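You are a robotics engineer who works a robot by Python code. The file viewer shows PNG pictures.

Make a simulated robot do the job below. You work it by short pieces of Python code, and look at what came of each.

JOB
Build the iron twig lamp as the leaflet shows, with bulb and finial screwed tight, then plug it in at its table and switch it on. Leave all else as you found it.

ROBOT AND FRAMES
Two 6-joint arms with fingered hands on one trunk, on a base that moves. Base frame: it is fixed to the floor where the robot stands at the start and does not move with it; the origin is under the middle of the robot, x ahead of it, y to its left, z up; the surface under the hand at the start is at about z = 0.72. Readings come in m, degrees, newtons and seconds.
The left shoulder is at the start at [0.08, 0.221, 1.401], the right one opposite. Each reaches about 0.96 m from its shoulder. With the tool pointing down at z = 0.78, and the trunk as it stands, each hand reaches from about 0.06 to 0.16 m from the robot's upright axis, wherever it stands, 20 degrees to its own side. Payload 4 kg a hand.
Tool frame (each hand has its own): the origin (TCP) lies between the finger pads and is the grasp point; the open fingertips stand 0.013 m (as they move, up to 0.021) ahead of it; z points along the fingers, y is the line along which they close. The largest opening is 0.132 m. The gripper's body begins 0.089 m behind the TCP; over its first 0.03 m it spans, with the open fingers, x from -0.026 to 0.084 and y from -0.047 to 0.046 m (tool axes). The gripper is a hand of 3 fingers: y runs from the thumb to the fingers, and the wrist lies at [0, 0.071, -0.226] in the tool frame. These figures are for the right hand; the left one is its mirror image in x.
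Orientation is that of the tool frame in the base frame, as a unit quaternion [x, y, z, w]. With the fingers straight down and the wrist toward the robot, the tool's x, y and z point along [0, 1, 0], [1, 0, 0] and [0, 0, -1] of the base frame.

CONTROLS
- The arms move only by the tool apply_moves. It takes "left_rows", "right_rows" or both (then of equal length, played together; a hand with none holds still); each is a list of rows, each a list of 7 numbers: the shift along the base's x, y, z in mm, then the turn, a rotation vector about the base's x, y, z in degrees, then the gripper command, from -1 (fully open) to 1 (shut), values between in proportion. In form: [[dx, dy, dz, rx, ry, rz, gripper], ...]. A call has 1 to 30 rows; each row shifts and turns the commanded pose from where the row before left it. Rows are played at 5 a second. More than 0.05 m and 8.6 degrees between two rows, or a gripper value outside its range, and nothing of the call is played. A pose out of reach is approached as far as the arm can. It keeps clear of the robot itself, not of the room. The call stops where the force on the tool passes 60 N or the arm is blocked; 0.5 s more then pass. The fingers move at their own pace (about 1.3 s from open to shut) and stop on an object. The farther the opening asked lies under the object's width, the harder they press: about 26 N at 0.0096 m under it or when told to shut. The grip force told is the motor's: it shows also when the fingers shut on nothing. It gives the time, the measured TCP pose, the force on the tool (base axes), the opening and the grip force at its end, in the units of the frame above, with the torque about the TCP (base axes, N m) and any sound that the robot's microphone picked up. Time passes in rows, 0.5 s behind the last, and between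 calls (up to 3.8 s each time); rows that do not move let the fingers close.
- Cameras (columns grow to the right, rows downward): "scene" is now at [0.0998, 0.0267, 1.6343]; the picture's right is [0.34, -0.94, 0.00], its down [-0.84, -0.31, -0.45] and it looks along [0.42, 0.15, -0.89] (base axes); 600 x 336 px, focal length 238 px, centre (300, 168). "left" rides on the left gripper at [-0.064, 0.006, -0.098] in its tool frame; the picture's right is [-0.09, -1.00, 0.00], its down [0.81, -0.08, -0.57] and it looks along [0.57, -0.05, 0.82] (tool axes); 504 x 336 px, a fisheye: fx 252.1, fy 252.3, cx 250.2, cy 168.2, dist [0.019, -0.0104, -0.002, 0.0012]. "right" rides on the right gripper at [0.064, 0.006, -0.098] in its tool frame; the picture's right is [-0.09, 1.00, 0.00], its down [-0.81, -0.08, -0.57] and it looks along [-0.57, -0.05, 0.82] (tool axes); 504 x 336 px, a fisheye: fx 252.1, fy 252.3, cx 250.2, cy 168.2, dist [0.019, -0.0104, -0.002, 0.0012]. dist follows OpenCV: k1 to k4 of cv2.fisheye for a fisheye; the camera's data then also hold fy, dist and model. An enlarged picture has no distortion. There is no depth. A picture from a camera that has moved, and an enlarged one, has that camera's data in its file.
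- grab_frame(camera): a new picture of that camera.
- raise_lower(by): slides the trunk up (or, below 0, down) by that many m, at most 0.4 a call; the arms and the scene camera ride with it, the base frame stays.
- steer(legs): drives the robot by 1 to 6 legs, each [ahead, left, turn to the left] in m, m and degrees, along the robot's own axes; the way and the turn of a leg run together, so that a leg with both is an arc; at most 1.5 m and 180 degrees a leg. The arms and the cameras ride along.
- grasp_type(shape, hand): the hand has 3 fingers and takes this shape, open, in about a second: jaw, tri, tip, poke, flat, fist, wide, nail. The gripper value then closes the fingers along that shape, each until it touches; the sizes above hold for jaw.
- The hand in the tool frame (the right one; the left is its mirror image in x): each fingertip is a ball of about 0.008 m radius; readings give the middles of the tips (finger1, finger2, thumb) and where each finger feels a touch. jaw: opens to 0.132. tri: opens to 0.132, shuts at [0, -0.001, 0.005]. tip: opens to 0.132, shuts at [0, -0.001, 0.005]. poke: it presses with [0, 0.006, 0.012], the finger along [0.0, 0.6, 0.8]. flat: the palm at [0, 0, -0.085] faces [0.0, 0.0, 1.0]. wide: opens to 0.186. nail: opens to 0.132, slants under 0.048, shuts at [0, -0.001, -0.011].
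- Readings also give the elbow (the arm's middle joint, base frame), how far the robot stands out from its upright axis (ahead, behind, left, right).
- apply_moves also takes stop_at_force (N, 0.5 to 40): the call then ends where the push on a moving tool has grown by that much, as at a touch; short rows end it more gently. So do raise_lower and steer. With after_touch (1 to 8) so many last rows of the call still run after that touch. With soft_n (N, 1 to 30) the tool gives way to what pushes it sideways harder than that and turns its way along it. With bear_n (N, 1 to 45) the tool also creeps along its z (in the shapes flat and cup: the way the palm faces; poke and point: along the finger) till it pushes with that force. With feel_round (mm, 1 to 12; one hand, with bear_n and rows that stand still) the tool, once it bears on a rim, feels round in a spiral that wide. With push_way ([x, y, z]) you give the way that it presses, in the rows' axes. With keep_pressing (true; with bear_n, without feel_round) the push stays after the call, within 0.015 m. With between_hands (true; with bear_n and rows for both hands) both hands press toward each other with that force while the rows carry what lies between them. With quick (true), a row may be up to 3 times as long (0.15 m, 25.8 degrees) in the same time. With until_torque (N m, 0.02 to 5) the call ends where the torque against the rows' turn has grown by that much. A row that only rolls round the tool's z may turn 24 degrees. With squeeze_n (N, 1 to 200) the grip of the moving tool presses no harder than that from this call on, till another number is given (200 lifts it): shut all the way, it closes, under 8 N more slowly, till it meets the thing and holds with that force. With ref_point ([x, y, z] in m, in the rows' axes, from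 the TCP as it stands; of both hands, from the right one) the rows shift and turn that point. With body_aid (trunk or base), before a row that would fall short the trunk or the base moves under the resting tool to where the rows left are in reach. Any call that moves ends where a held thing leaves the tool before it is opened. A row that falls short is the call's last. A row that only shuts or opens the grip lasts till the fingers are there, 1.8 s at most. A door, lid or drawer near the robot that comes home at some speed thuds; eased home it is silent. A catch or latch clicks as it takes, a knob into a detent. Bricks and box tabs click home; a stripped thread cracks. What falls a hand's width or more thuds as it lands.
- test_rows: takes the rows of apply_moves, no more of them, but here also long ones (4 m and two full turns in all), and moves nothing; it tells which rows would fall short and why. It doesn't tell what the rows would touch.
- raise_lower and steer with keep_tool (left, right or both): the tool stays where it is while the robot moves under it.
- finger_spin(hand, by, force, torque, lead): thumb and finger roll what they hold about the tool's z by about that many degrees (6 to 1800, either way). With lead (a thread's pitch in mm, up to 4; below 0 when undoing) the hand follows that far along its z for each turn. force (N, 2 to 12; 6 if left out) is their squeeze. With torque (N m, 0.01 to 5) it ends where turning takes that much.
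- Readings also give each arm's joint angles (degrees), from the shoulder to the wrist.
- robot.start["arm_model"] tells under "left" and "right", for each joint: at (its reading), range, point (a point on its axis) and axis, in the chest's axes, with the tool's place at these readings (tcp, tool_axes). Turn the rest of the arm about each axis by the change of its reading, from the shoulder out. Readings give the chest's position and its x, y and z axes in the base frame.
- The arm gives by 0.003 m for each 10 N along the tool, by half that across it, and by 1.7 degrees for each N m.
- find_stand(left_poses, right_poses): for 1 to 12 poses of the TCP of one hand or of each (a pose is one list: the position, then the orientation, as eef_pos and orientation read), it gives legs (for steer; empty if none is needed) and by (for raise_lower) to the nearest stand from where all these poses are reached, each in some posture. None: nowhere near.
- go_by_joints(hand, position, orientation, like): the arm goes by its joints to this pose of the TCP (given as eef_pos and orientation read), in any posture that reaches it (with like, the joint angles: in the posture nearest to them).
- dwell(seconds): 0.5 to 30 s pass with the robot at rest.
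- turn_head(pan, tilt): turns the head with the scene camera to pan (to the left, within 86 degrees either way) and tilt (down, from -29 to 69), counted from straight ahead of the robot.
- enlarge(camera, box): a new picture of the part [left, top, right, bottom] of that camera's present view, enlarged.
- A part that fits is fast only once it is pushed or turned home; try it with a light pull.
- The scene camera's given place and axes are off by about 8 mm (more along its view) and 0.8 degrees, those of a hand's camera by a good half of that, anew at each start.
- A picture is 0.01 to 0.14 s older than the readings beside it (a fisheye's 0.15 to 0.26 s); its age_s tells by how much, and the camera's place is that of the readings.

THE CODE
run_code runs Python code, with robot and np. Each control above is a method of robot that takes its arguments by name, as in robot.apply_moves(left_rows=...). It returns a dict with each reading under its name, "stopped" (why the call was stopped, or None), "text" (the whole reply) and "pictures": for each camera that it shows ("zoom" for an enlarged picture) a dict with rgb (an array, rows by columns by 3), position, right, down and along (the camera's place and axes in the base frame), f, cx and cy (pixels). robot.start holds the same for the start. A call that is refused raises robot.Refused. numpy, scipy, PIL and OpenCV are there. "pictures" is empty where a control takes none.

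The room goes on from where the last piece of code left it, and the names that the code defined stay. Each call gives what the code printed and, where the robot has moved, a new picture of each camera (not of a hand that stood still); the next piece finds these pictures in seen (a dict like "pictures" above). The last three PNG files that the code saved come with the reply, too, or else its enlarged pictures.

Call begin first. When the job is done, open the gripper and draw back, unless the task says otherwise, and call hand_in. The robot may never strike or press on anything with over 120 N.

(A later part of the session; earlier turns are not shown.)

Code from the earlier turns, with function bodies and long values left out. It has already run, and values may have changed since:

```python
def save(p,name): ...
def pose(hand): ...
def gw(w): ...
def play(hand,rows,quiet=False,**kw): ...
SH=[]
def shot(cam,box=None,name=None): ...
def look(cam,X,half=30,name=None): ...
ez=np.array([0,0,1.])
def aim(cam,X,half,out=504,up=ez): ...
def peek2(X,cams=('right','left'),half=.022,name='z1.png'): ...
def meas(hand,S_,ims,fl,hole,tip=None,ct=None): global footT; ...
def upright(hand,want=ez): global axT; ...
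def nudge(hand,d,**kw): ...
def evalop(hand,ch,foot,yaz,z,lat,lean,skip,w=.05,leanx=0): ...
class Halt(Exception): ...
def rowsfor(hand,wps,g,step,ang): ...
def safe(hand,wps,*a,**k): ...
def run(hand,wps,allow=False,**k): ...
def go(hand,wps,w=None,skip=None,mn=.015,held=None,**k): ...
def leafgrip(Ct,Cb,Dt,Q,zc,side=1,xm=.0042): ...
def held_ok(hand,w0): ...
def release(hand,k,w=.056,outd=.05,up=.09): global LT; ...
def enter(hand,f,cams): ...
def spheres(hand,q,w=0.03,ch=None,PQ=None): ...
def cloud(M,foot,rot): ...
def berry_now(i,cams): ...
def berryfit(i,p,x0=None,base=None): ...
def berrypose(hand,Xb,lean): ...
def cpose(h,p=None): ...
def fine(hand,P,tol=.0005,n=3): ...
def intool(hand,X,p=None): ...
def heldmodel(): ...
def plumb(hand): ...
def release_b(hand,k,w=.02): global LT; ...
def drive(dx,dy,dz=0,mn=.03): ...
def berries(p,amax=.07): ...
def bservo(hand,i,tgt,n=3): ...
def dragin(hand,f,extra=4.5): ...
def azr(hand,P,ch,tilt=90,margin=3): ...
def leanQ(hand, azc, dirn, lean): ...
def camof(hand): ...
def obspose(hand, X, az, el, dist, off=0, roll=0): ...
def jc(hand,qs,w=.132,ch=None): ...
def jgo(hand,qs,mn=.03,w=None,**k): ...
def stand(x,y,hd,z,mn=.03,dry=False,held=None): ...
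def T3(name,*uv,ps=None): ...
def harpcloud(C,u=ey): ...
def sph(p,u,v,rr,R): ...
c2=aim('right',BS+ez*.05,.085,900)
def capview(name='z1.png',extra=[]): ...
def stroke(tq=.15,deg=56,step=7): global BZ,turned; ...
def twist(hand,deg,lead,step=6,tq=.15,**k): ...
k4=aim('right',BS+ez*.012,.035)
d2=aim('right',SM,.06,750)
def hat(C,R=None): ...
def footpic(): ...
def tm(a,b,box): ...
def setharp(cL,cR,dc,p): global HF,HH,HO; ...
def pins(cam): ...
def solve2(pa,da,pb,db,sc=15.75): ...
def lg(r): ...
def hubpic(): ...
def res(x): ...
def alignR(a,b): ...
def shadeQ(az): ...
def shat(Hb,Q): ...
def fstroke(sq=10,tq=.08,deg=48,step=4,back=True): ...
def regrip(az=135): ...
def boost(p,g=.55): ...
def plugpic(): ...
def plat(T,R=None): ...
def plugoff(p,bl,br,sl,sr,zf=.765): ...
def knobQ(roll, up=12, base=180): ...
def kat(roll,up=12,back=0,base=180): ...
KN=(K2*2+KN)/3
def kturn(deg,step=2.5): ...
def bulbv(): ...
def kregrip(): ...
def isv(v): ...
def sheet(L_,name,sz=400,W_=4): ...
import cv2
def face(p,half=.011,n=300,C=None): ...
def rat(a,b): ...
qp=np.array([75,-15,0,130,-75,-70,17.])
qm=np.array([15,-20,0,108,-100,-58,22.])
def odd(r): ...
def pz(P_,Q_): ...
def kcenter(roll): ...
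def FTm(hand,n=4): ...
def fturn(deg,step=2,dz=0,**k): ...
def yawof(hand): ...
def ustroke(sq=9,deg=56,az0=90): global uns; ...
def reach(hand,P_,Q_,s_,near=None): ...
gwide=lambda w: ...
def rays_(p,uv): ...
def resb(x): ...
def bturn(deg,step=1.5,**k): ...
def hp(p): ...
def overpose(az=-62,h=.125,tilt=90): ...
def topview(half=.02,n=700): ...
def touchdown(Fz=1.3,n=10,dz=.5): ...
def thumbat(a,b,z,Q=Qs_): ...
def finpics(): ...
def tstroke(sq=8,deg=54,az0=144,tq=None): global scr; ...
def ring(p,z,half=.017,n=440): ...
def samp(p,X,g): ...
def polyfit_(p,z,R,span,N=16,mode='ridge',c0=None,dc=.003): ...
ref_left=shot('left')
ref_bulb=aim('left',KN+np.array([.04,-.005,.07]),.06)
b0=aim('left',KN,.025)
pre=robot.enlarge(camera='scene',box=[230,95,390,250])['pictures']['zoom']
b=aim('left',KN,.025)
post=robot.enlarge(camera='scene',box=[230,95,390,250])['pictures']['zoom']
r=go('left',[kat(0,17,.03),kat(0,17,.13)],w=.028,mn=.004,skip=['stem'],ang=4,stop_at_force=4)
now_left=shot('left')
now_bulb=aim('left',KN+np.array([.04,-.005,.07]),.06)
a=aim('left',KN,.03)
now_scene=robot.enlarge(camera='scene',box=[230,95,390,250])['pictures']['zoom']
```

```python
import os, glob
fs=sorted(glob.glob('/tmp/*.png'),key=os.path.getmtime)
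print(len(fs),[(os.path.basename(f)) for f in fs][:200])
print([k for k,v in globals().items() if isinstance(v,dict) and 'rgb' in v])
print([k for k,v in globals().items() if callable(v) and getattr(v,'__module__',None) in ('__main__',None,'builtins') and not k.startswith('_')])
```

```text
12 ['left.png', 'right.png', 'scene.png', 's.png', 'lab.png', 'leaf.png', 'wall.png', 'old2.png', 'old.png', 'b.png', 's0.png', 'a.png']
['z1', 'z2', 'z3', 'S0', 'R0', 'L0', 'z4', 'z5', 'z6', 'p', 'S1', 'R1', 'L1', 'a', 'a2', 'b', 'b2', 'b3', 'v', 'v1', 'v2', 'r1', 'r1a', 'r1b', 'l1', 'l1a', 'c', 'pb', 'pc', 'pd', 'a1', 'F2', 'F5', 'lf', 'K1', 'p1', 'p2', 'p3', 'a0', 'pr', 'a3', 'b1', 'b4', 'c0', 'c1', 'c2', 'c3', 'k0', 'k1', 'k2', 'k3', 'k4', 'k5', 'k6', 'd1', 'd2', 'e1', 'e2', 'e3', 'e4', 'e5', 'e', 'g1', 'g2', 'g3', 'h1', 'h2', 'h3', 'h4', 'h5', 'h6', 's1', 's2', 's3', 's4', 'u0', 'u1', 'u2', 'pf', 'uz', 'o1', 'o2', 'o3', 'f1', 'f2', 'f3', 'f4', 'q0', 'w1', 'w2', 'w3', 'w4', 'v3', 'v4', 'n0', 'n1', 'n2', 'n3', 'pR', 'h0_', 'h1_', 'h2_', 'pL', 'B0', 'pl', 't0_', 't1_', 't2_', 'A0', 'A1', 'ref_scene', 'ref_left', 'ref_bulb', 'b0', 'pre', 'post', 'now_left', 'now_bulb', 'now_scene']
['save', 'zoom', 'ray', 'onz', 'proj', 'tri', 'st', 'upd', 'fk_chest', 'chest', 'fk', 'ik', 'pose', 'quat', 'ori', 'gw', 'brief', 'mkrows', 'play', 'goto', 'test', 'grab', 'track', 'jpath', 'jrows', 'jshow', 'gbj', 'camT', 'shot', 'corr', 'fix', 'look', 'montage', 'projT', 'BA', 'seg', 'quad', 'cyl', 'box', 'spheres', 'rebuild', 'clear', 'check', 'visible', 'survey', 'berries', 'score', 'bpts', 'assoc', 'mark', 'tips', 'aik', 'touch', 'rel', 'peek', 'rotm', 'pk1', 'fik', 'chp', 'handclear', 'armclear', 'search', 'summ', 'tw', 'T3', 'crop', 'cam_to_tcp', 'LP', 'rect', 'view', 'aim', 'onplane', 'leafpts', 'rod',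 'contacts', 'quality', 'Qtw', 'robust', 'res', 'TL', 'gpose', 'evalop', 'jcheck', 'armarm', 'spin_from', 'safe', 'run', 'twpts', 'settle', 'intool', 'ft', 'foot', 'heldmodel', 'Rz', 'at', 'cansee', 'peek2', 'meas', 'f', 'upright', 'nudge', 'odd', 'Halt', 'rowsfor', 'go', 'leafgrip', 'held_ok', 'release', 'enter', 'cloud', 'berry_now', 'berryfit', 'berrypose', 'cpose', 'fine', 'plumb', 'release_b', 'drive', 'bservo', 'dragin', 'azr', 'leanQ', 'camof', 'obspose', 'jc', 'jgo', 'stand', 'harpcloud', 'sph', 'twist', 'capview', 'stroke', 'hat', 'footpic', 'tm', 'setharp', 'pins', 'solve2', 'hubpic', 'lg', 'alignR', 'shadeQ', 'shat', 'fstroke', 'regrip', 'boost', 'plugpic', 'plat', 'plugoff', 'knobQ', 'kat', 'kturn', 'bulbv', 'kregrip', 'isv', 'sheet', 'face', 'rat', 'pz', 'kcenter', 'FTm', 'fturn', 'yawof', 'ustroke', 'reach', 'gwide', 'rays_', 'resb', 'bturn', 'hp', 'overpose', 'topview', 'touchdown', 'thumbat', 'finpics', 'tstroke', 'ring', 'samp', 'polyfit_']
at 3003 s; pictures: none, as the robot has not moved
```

View /tmp/leaf.png

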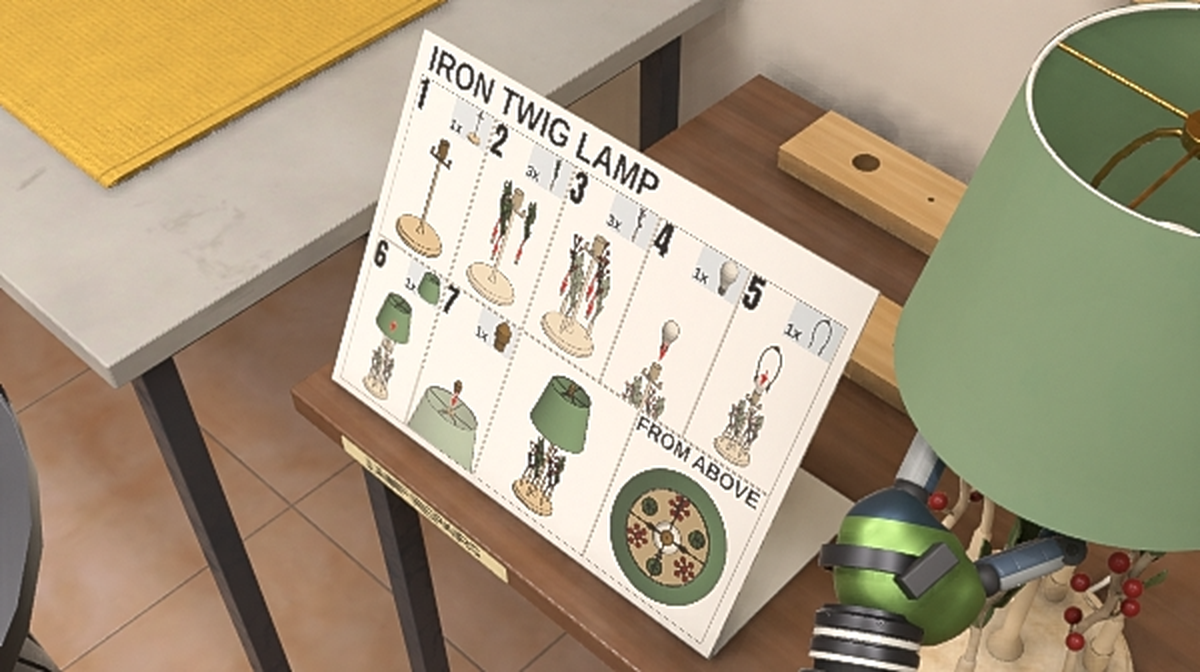

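View /tmp/wall.png

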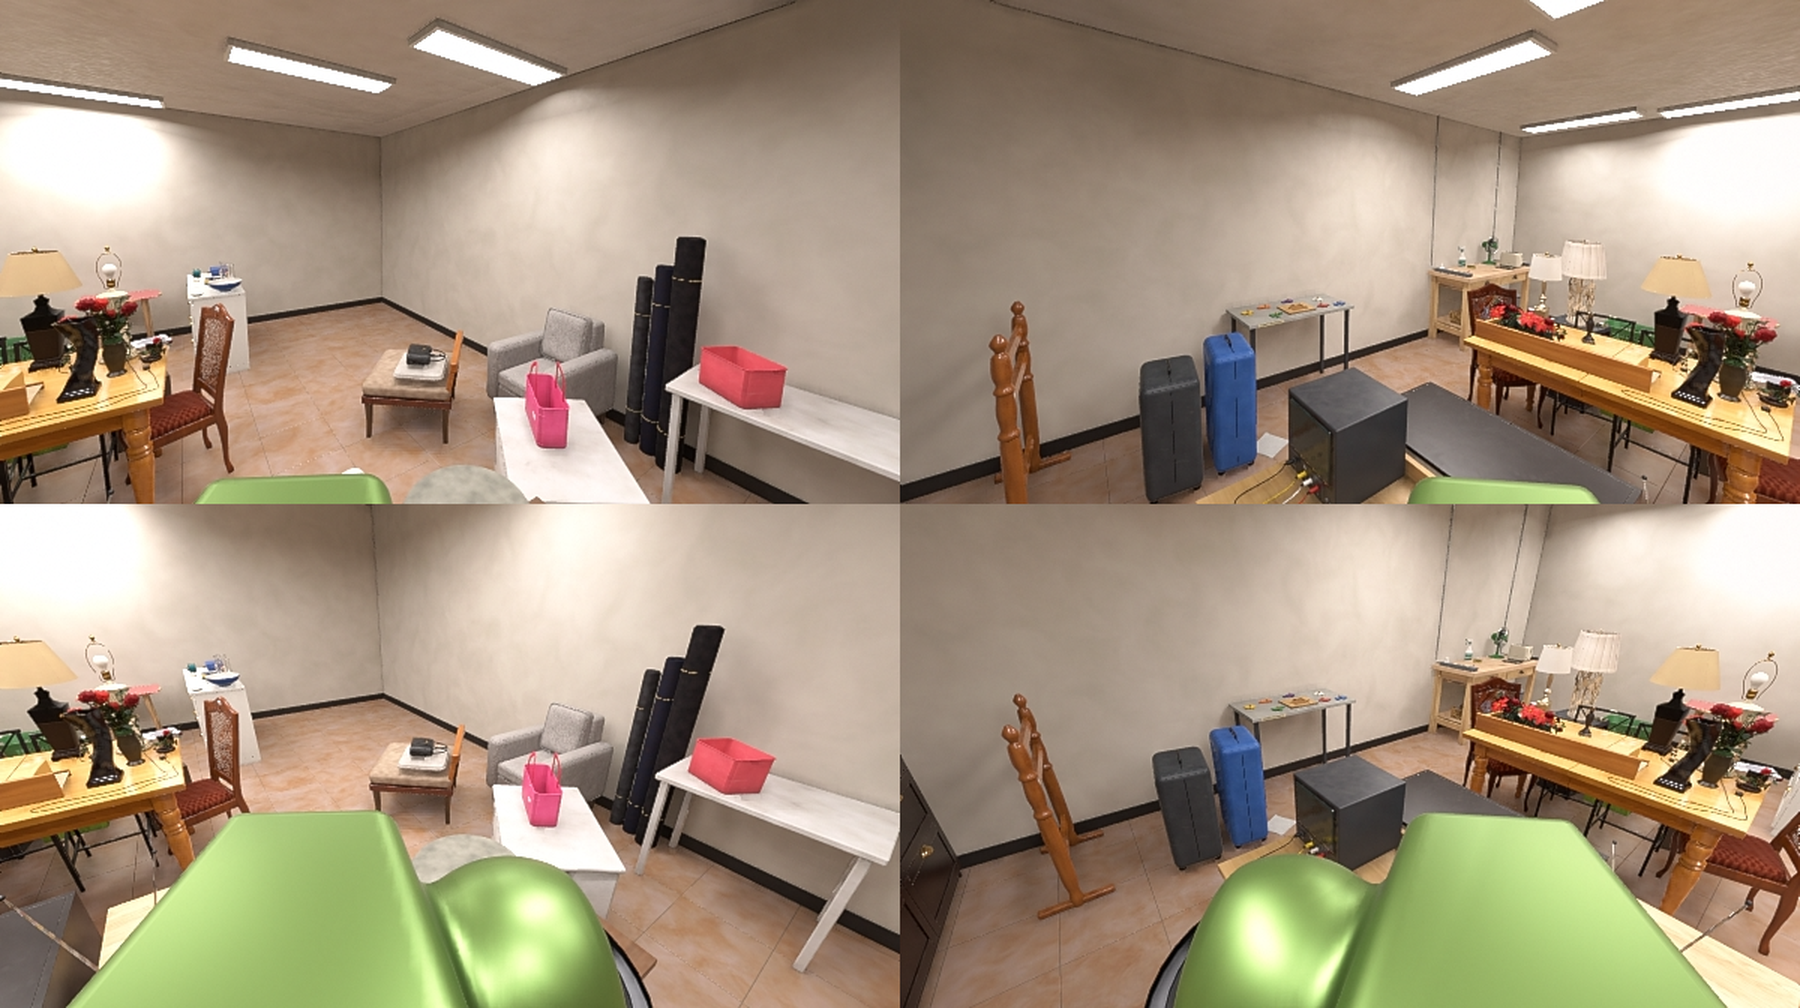

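View /tmp/lab.png

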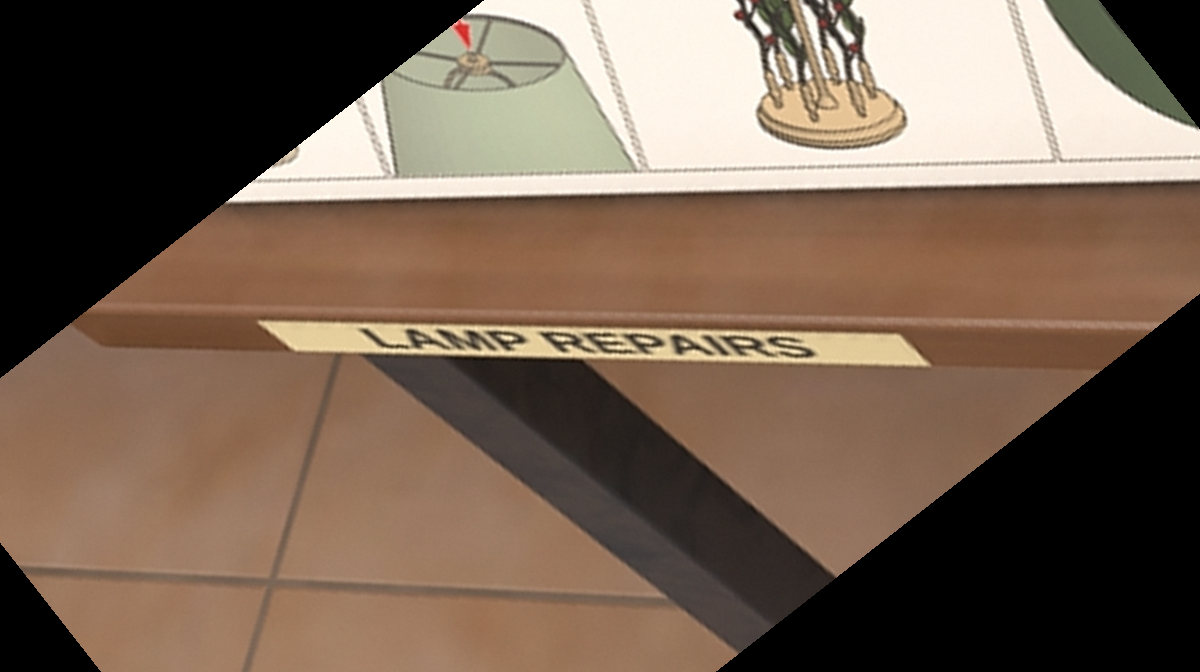

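View /tmp/old.png

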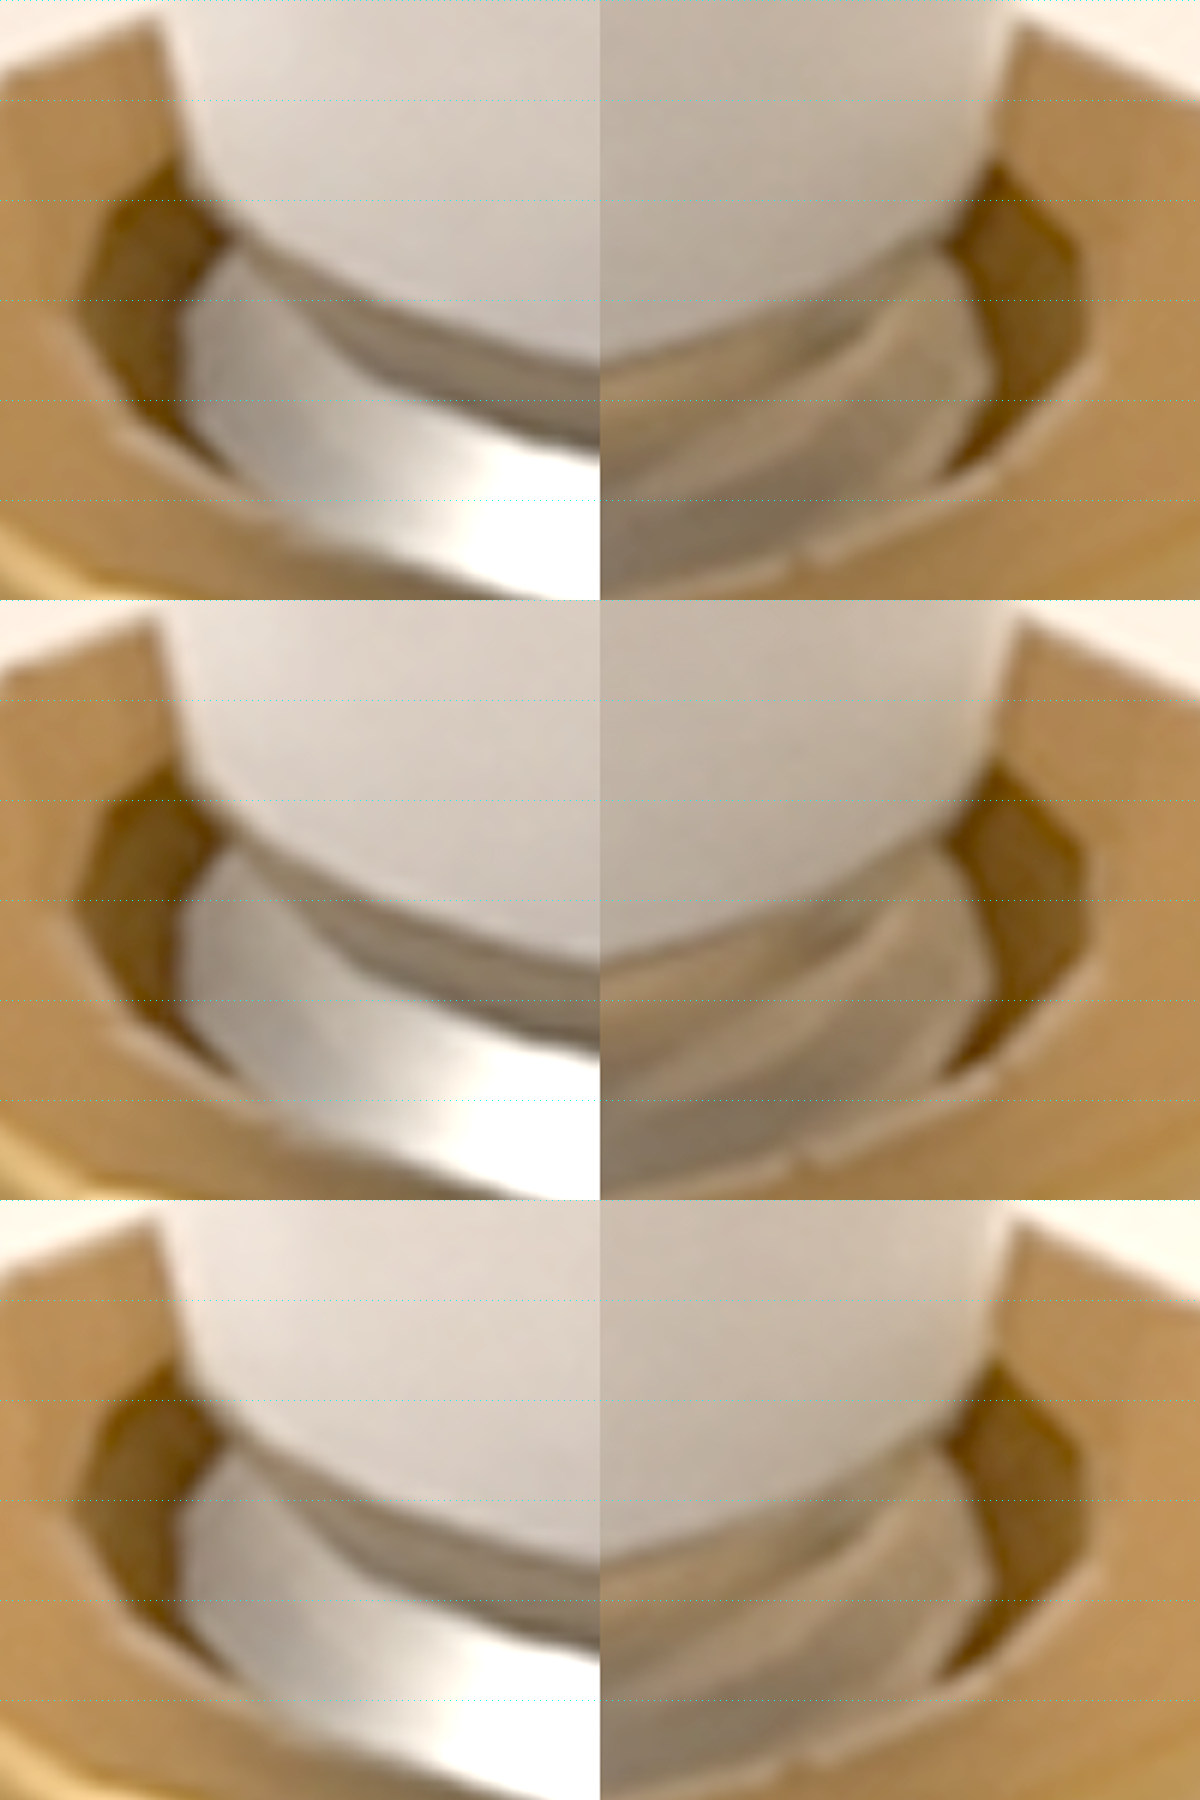

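```python
def m(p,u,v,h=14): return p['rgb'][v-h:v+h,u-h:u+h].reshape(-1,3).mean(0)
for nm,p,du in (('off',ref_bulb,0),('on',now_bulb,-8)):
    print(nm,'bulb',m(p,258+du,180).round(1),m(p,258+du,260).round(1),'shade',m(p,110+du,330).round(1),m(p,480+du,330).round(1),'wall',m(p,200+du,30,6).round(1))
sheet([(k,globals()[k]) for k in ['z1','z2','z3','z4','z5','z6','lf','F2','F5']],'/tmp/a.png',420,3)
```

```text
off bulb [117.7 116.1  86.8] [113.2 109.5  82.9] shade [ 93.2 110.8  77.9] [ 91.1 109.1  76.6] wall [140.4 115.3  87.5]
on bulb [115.2 114.5  85.3] [111.7 109.6  82.5] shade [ 90.8 107.9  75.7] [ 87.5 104.8  73.2] wall [224.4 188.3 145.7]
at 3003 s; pictures: a.png
```

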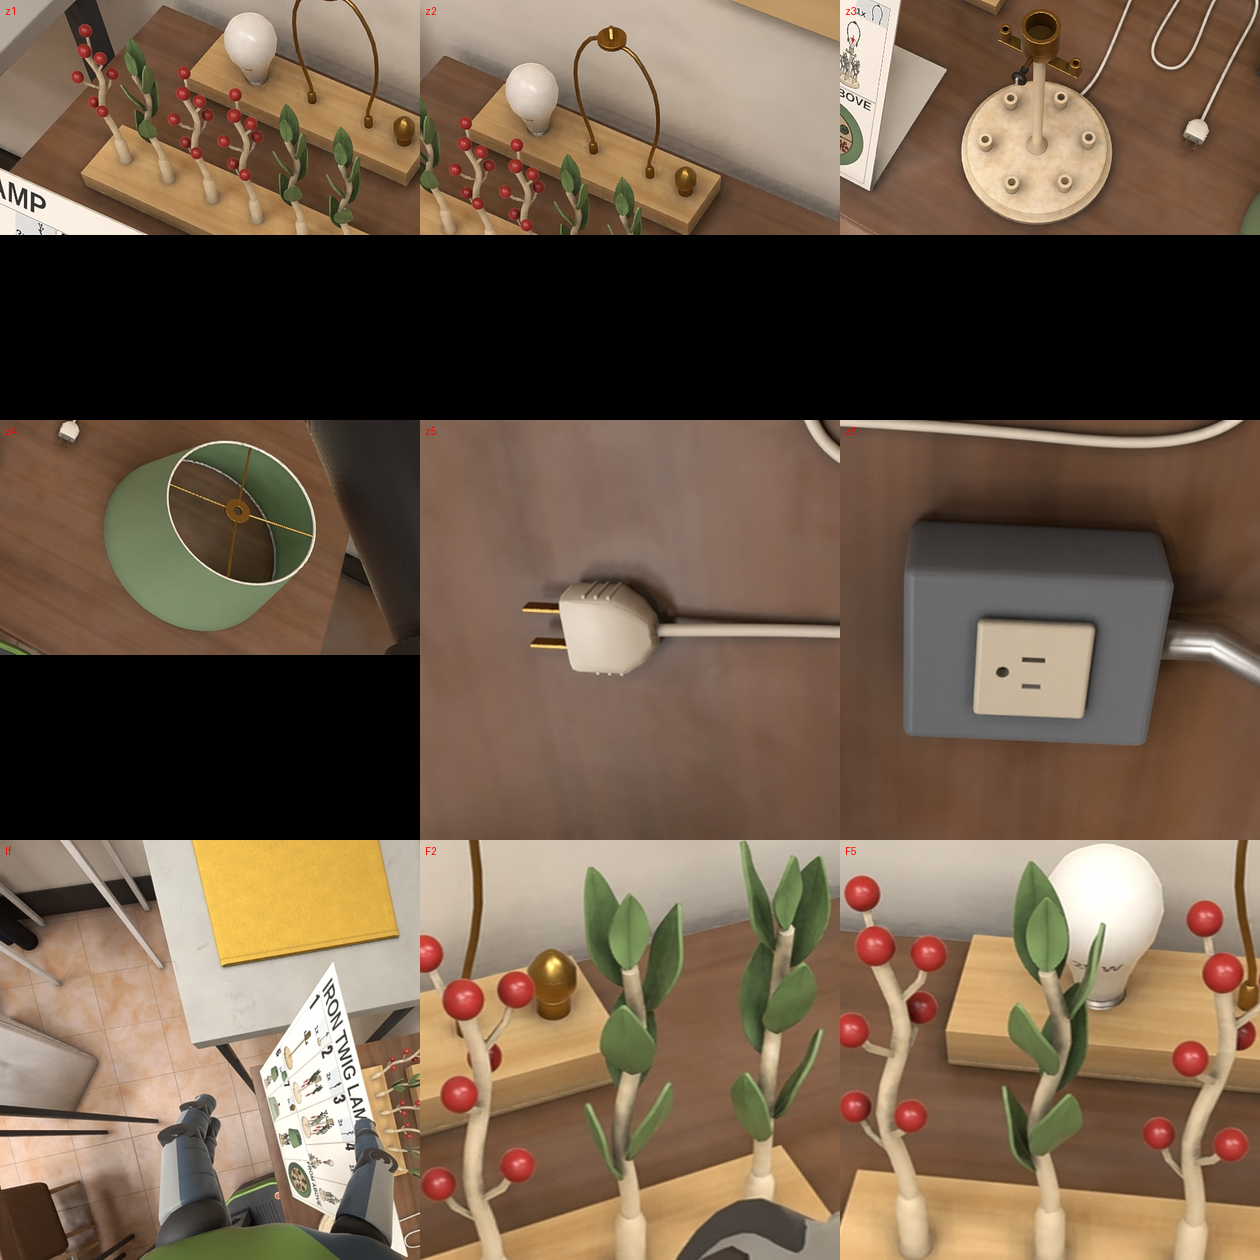

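```python
from scipy.spatial.transform import Rotation as Rot
P_,Q_=pose('left')
Qn=Rot.from_euler('z',28,degrees=True).as_matrix()@knobQ(0,-8,180)
Pn=np.array([0.245,0.27,0.975])
print(safe('left',[(Pn,Qn)],.03,None,.03,None))
```

```text
clear (0.061, 'shade', 'tip', 0, 1, 10) arm-arm 0.268 end q [-20, -17, 0, 118, -82, -83, -17] held 
True
at 3003 s; pictures: scene
```

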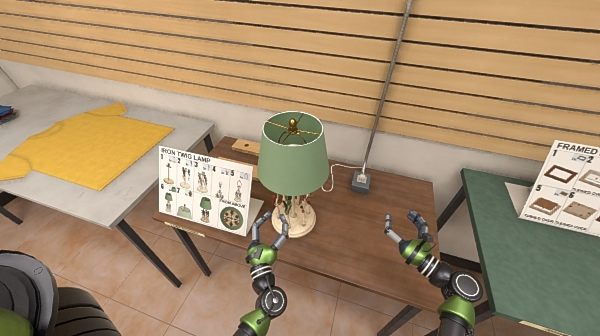

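```python
r=go('left',[(Pn,Qn)],w=.03,mn=.03,stop_at_force=5); odd(r)
a=aim('left',[0.415,0.38,0.89],.09,out=800)
save(a,'/tmp/a.png')
```

```text
clear (0.061, 'shade', 'tip', 0, 1, 10) arm-arm 0.268 end q [-20, -17, 0, 118, -82, -83, -17] held 
l P [0.2455 0.2696 0.975 ] F [0.8, -0.8, 0.9] T [0.0, 0.01, -0.02] w 0.0274 g 0.0 q [-21, -18, 0, 118, -82, -84, -17]
  err mm [ 0.5 -0.4  0. ] deg [-0.2   0.13  0.22]
at 3008 s; pictures: scene, left, a.png
```

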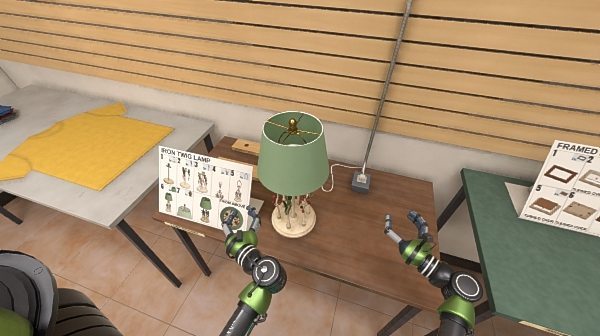

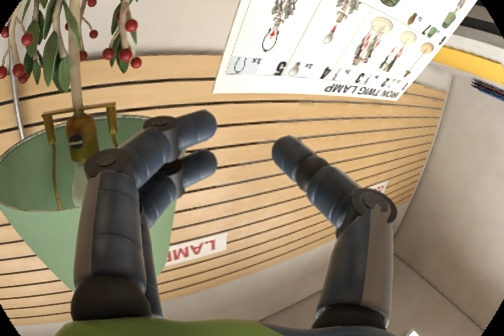

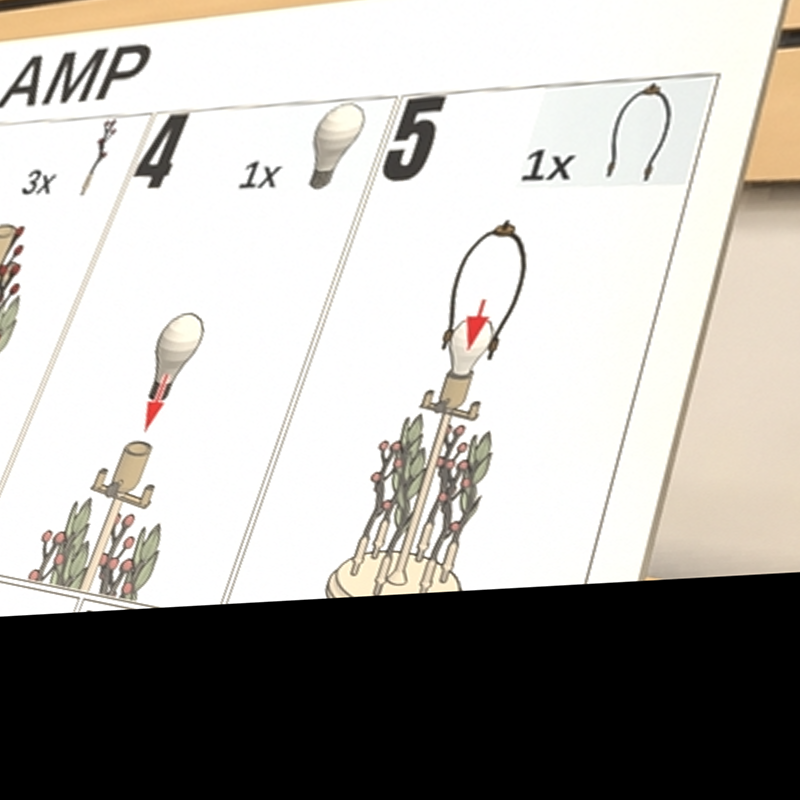

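```python
T0=np.array([0.443,0.297,0.98]);T1=np.array([0.495,0.713,0.98])
e_r=(T0-T1)/np.linalg.norm(T0-T1)
nh=np.cross(e_r,ez); nh=nh if nh[0]<0 else -nh
def rectl(p,C,half,lean=20,n=700):
    up=np.cos(np.radians(lean))*ez-np.sin(np.radians(lean))*nh
    g=np.linspace(-half,half,n);U,V=np.meshgrid(g,g)
    X=C+U[...,None]*e_r-V[...,None]*up
    d=X-p['position'];zc=d@p['along']
    u=p['cx']+p['f']*(d@p['right'])/zc;v=p['cy']+p['f']*(d@p['down'])/zc
    return {'rgb':cv2.remap(np.asarray(p['rgb']).astype('u1'),u.astype('f4'),v.astype('f4'),cv2.INTER_CUBIC)}
def hitl(p,u,v,lean=20):
    nn=np.cos(np.radians(lean))*nh+np.sin(np.radians(lean))*ez
    d=p['along']+p['right']*(u-p['cx'])/p['f']+p['down']*(v-p['cy'])/p['f']
    t=((T0-p['position'])@nn)/(d@nn);return p['position']+t*d
C5=hitl(a,462,372);C4=hitl(a,160,400);print(C5,C4)
p5=look('left',C5,42);p4=look('left',C4,42)
sheet([('5',rectl(p5,C5,.022)),('4',rectl(p4,C4,.032))],'/tmp/a.png',700,2)
```

```text
[0.4212 0.3675 0.8964] [0.4281 0.4591 0.8841]
at 3008 s; pictures: a.png
```

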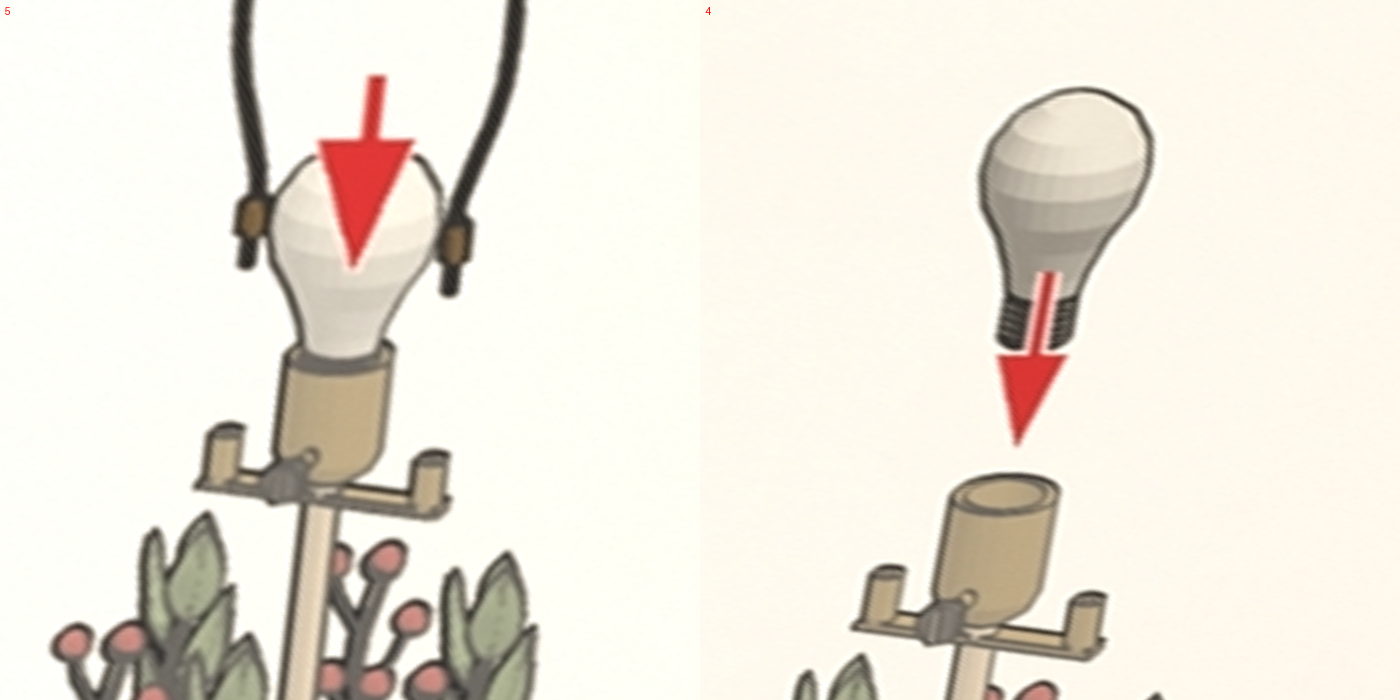

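```python
L5=rectl(p5,C5,.022)
names=['pb','pc','pd','a1','K1','p1','p2','p3','a0','pr','a3','b1','b4','c0','c1','c2','c3','k0','k1','k2','k3','k4','k5','k6','d1','d2','e1','e2','e3','e4','e5','e','g1','g2','g3','h1','h2','h3','B0','A0','A1','pR','pL','pl','pf','uz','u0','o1']
sheet([(k,globals()[k]) for k in names],'/tmp/a.png',200,8)
print(len(SH))
```

```text
1269
at 3008 s; pictures: a.png
```

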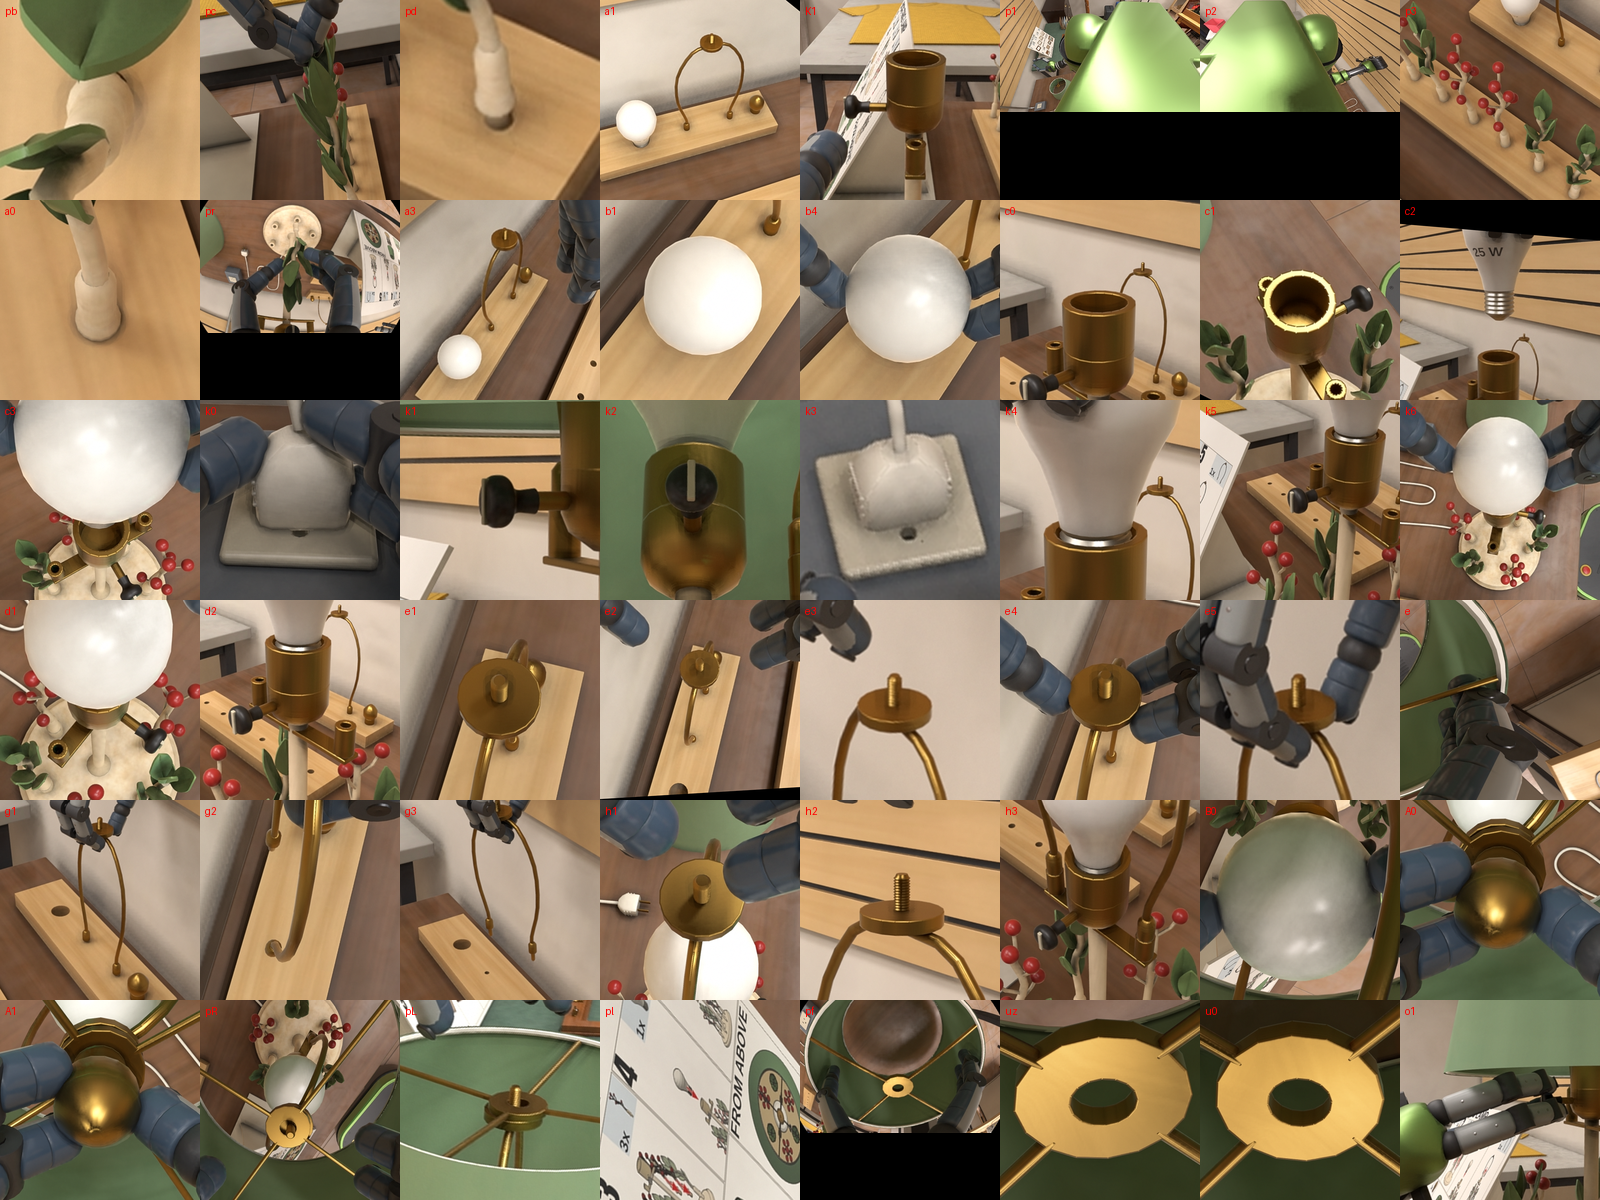

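```python
for k in ('k4','d2','h3','c2'):
    p=globals()[k];print(k,p['position'].round(3),p['along'].round(2),round(p['f']),p['rgb'].shape)
sheet([('leaf',rectl(p5,C5,.010)),('k4',k4),('d2',d2),('c2',c2)],'/tmp/a.png',700,2)
```

```text
k4 [ 0.256 -0.     1.121] [ 0.73  0.61 -0.29] 1604 (504, 504, 3)
d2 [0.257 0.    1.121] [ 0.67  0.57 -0.47] 1508 (750, 750, 3)
h3 [0.245 0.008 1.246] [ 0.54  0.4  -0.74] 1359 (504, 504, 3)
c2 [0.257 0.    1.121] [ 0.76  0.64 -0.13] 1134 (900, 900, 3)
at 3008 s; pictures: a.png
```

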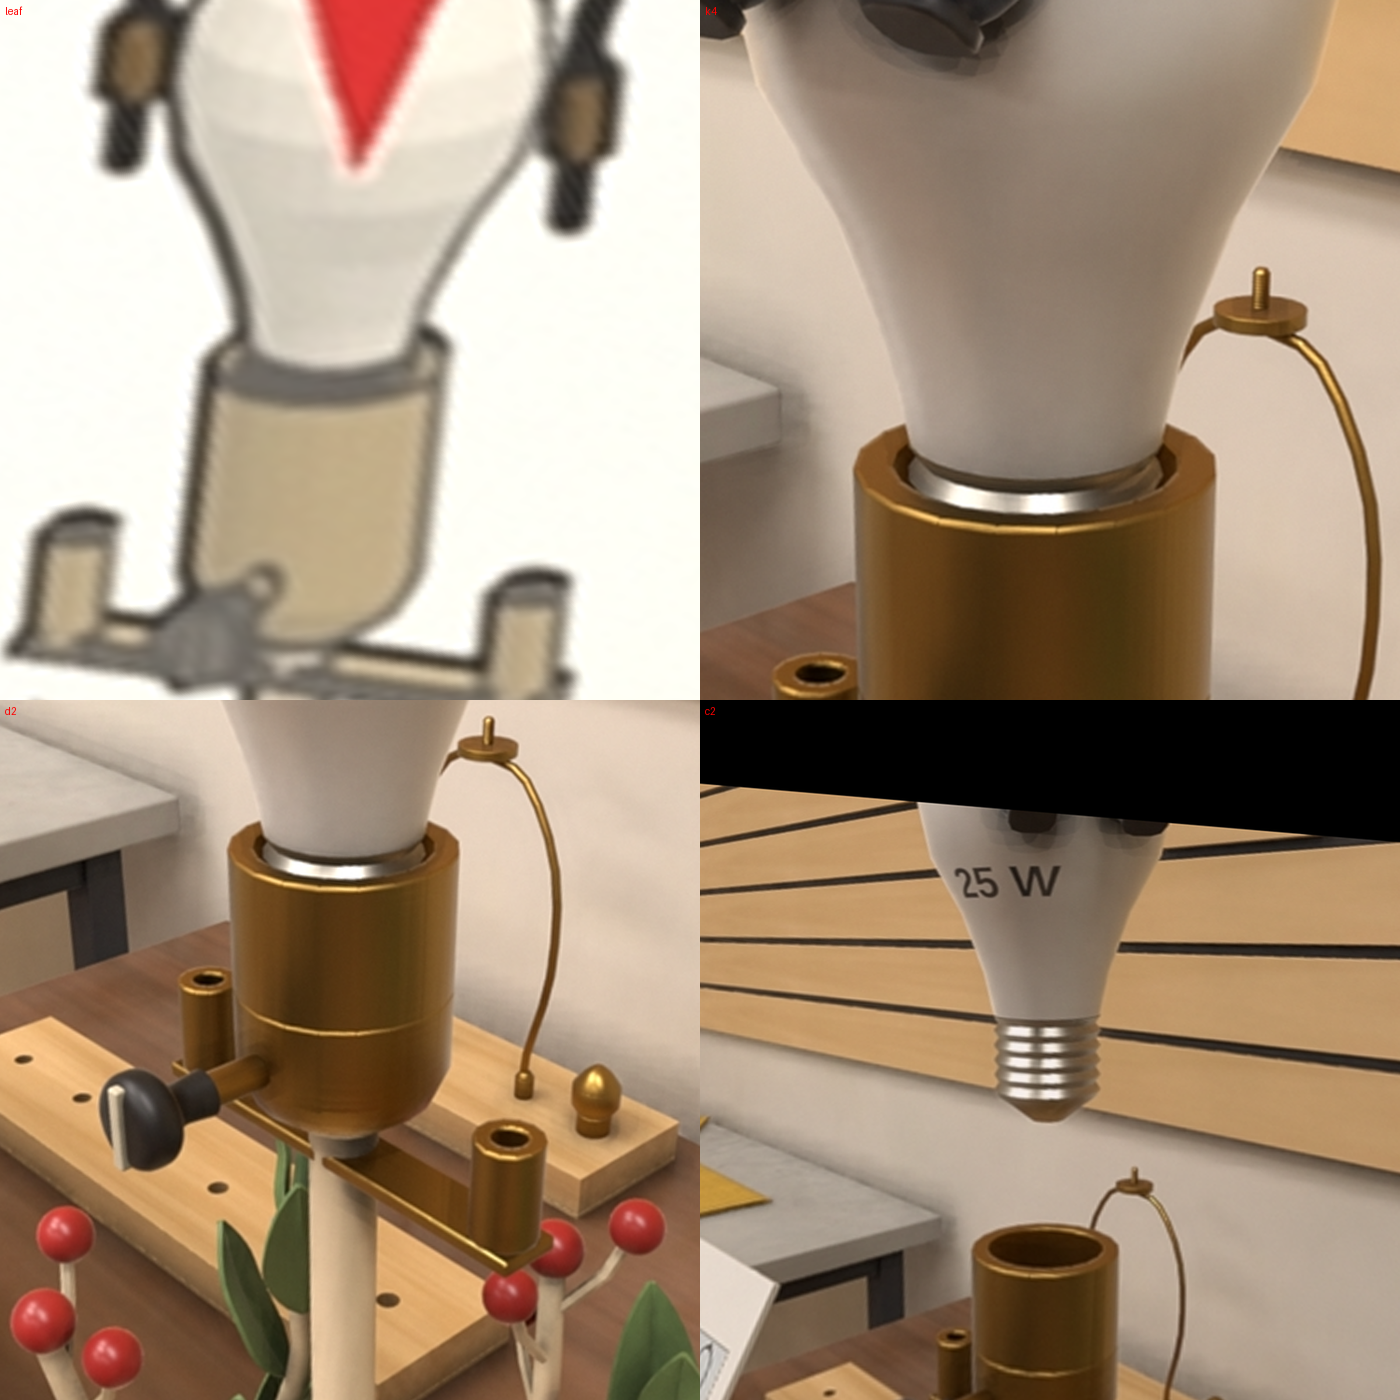

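```python
r=go('left',[kat(0,17,.14)],w=.03,mn=.03,stop_at_force=5); odd(r)
r=jgo('left',[qm,qp]); odd(r)
pics=[]
for pan,tilt in ((85,8),(40,8),(-5,-15),(-45,8),(-85,8)):
    r=robot.turn_head(pan=pan,tilt=tilt)
    pics.append((f'{pan}',robot.enlarge(camera='scene',box=[60,0,540,336])['pictures']['zoom']))
sheet(pics,'/tmp/a.png',800,2)
```

```text
clear (0.067, 'shade', 'tip', 0, 6, 10) arm-arm 0.266 end q [-25, -22, 0, 103, -109, -63, 28] held 
l P [0.2408 0.165  0.9685] F [0.5, -1.0, -0.4] T [-0.01, -0.03, 0.05] w 0.0274 g 0.1 q [-26, -22, 0, 104, -109, -63, 27]
  err mm [-0.1  2.  -0.3] deg [-0.13  0.06 -0.02]
min (0.067, 'shade', 'tip') 0 26 aa 0.235 end (0.184, 'table', 'elbow')
l P [-0.2509  0.6648  1.1374] F [0.0, -0.5, -0.4] T [-0.03, 0.01, -0.04] w 0.0274 g 0.1 q [76, -16, 0, 131, -75, -69, 17]
  err mm [ 0.1 -0.5 -1.1] deg [-0.03  0.38 -0.11]
at 3027 s; pictures: scene, left
```

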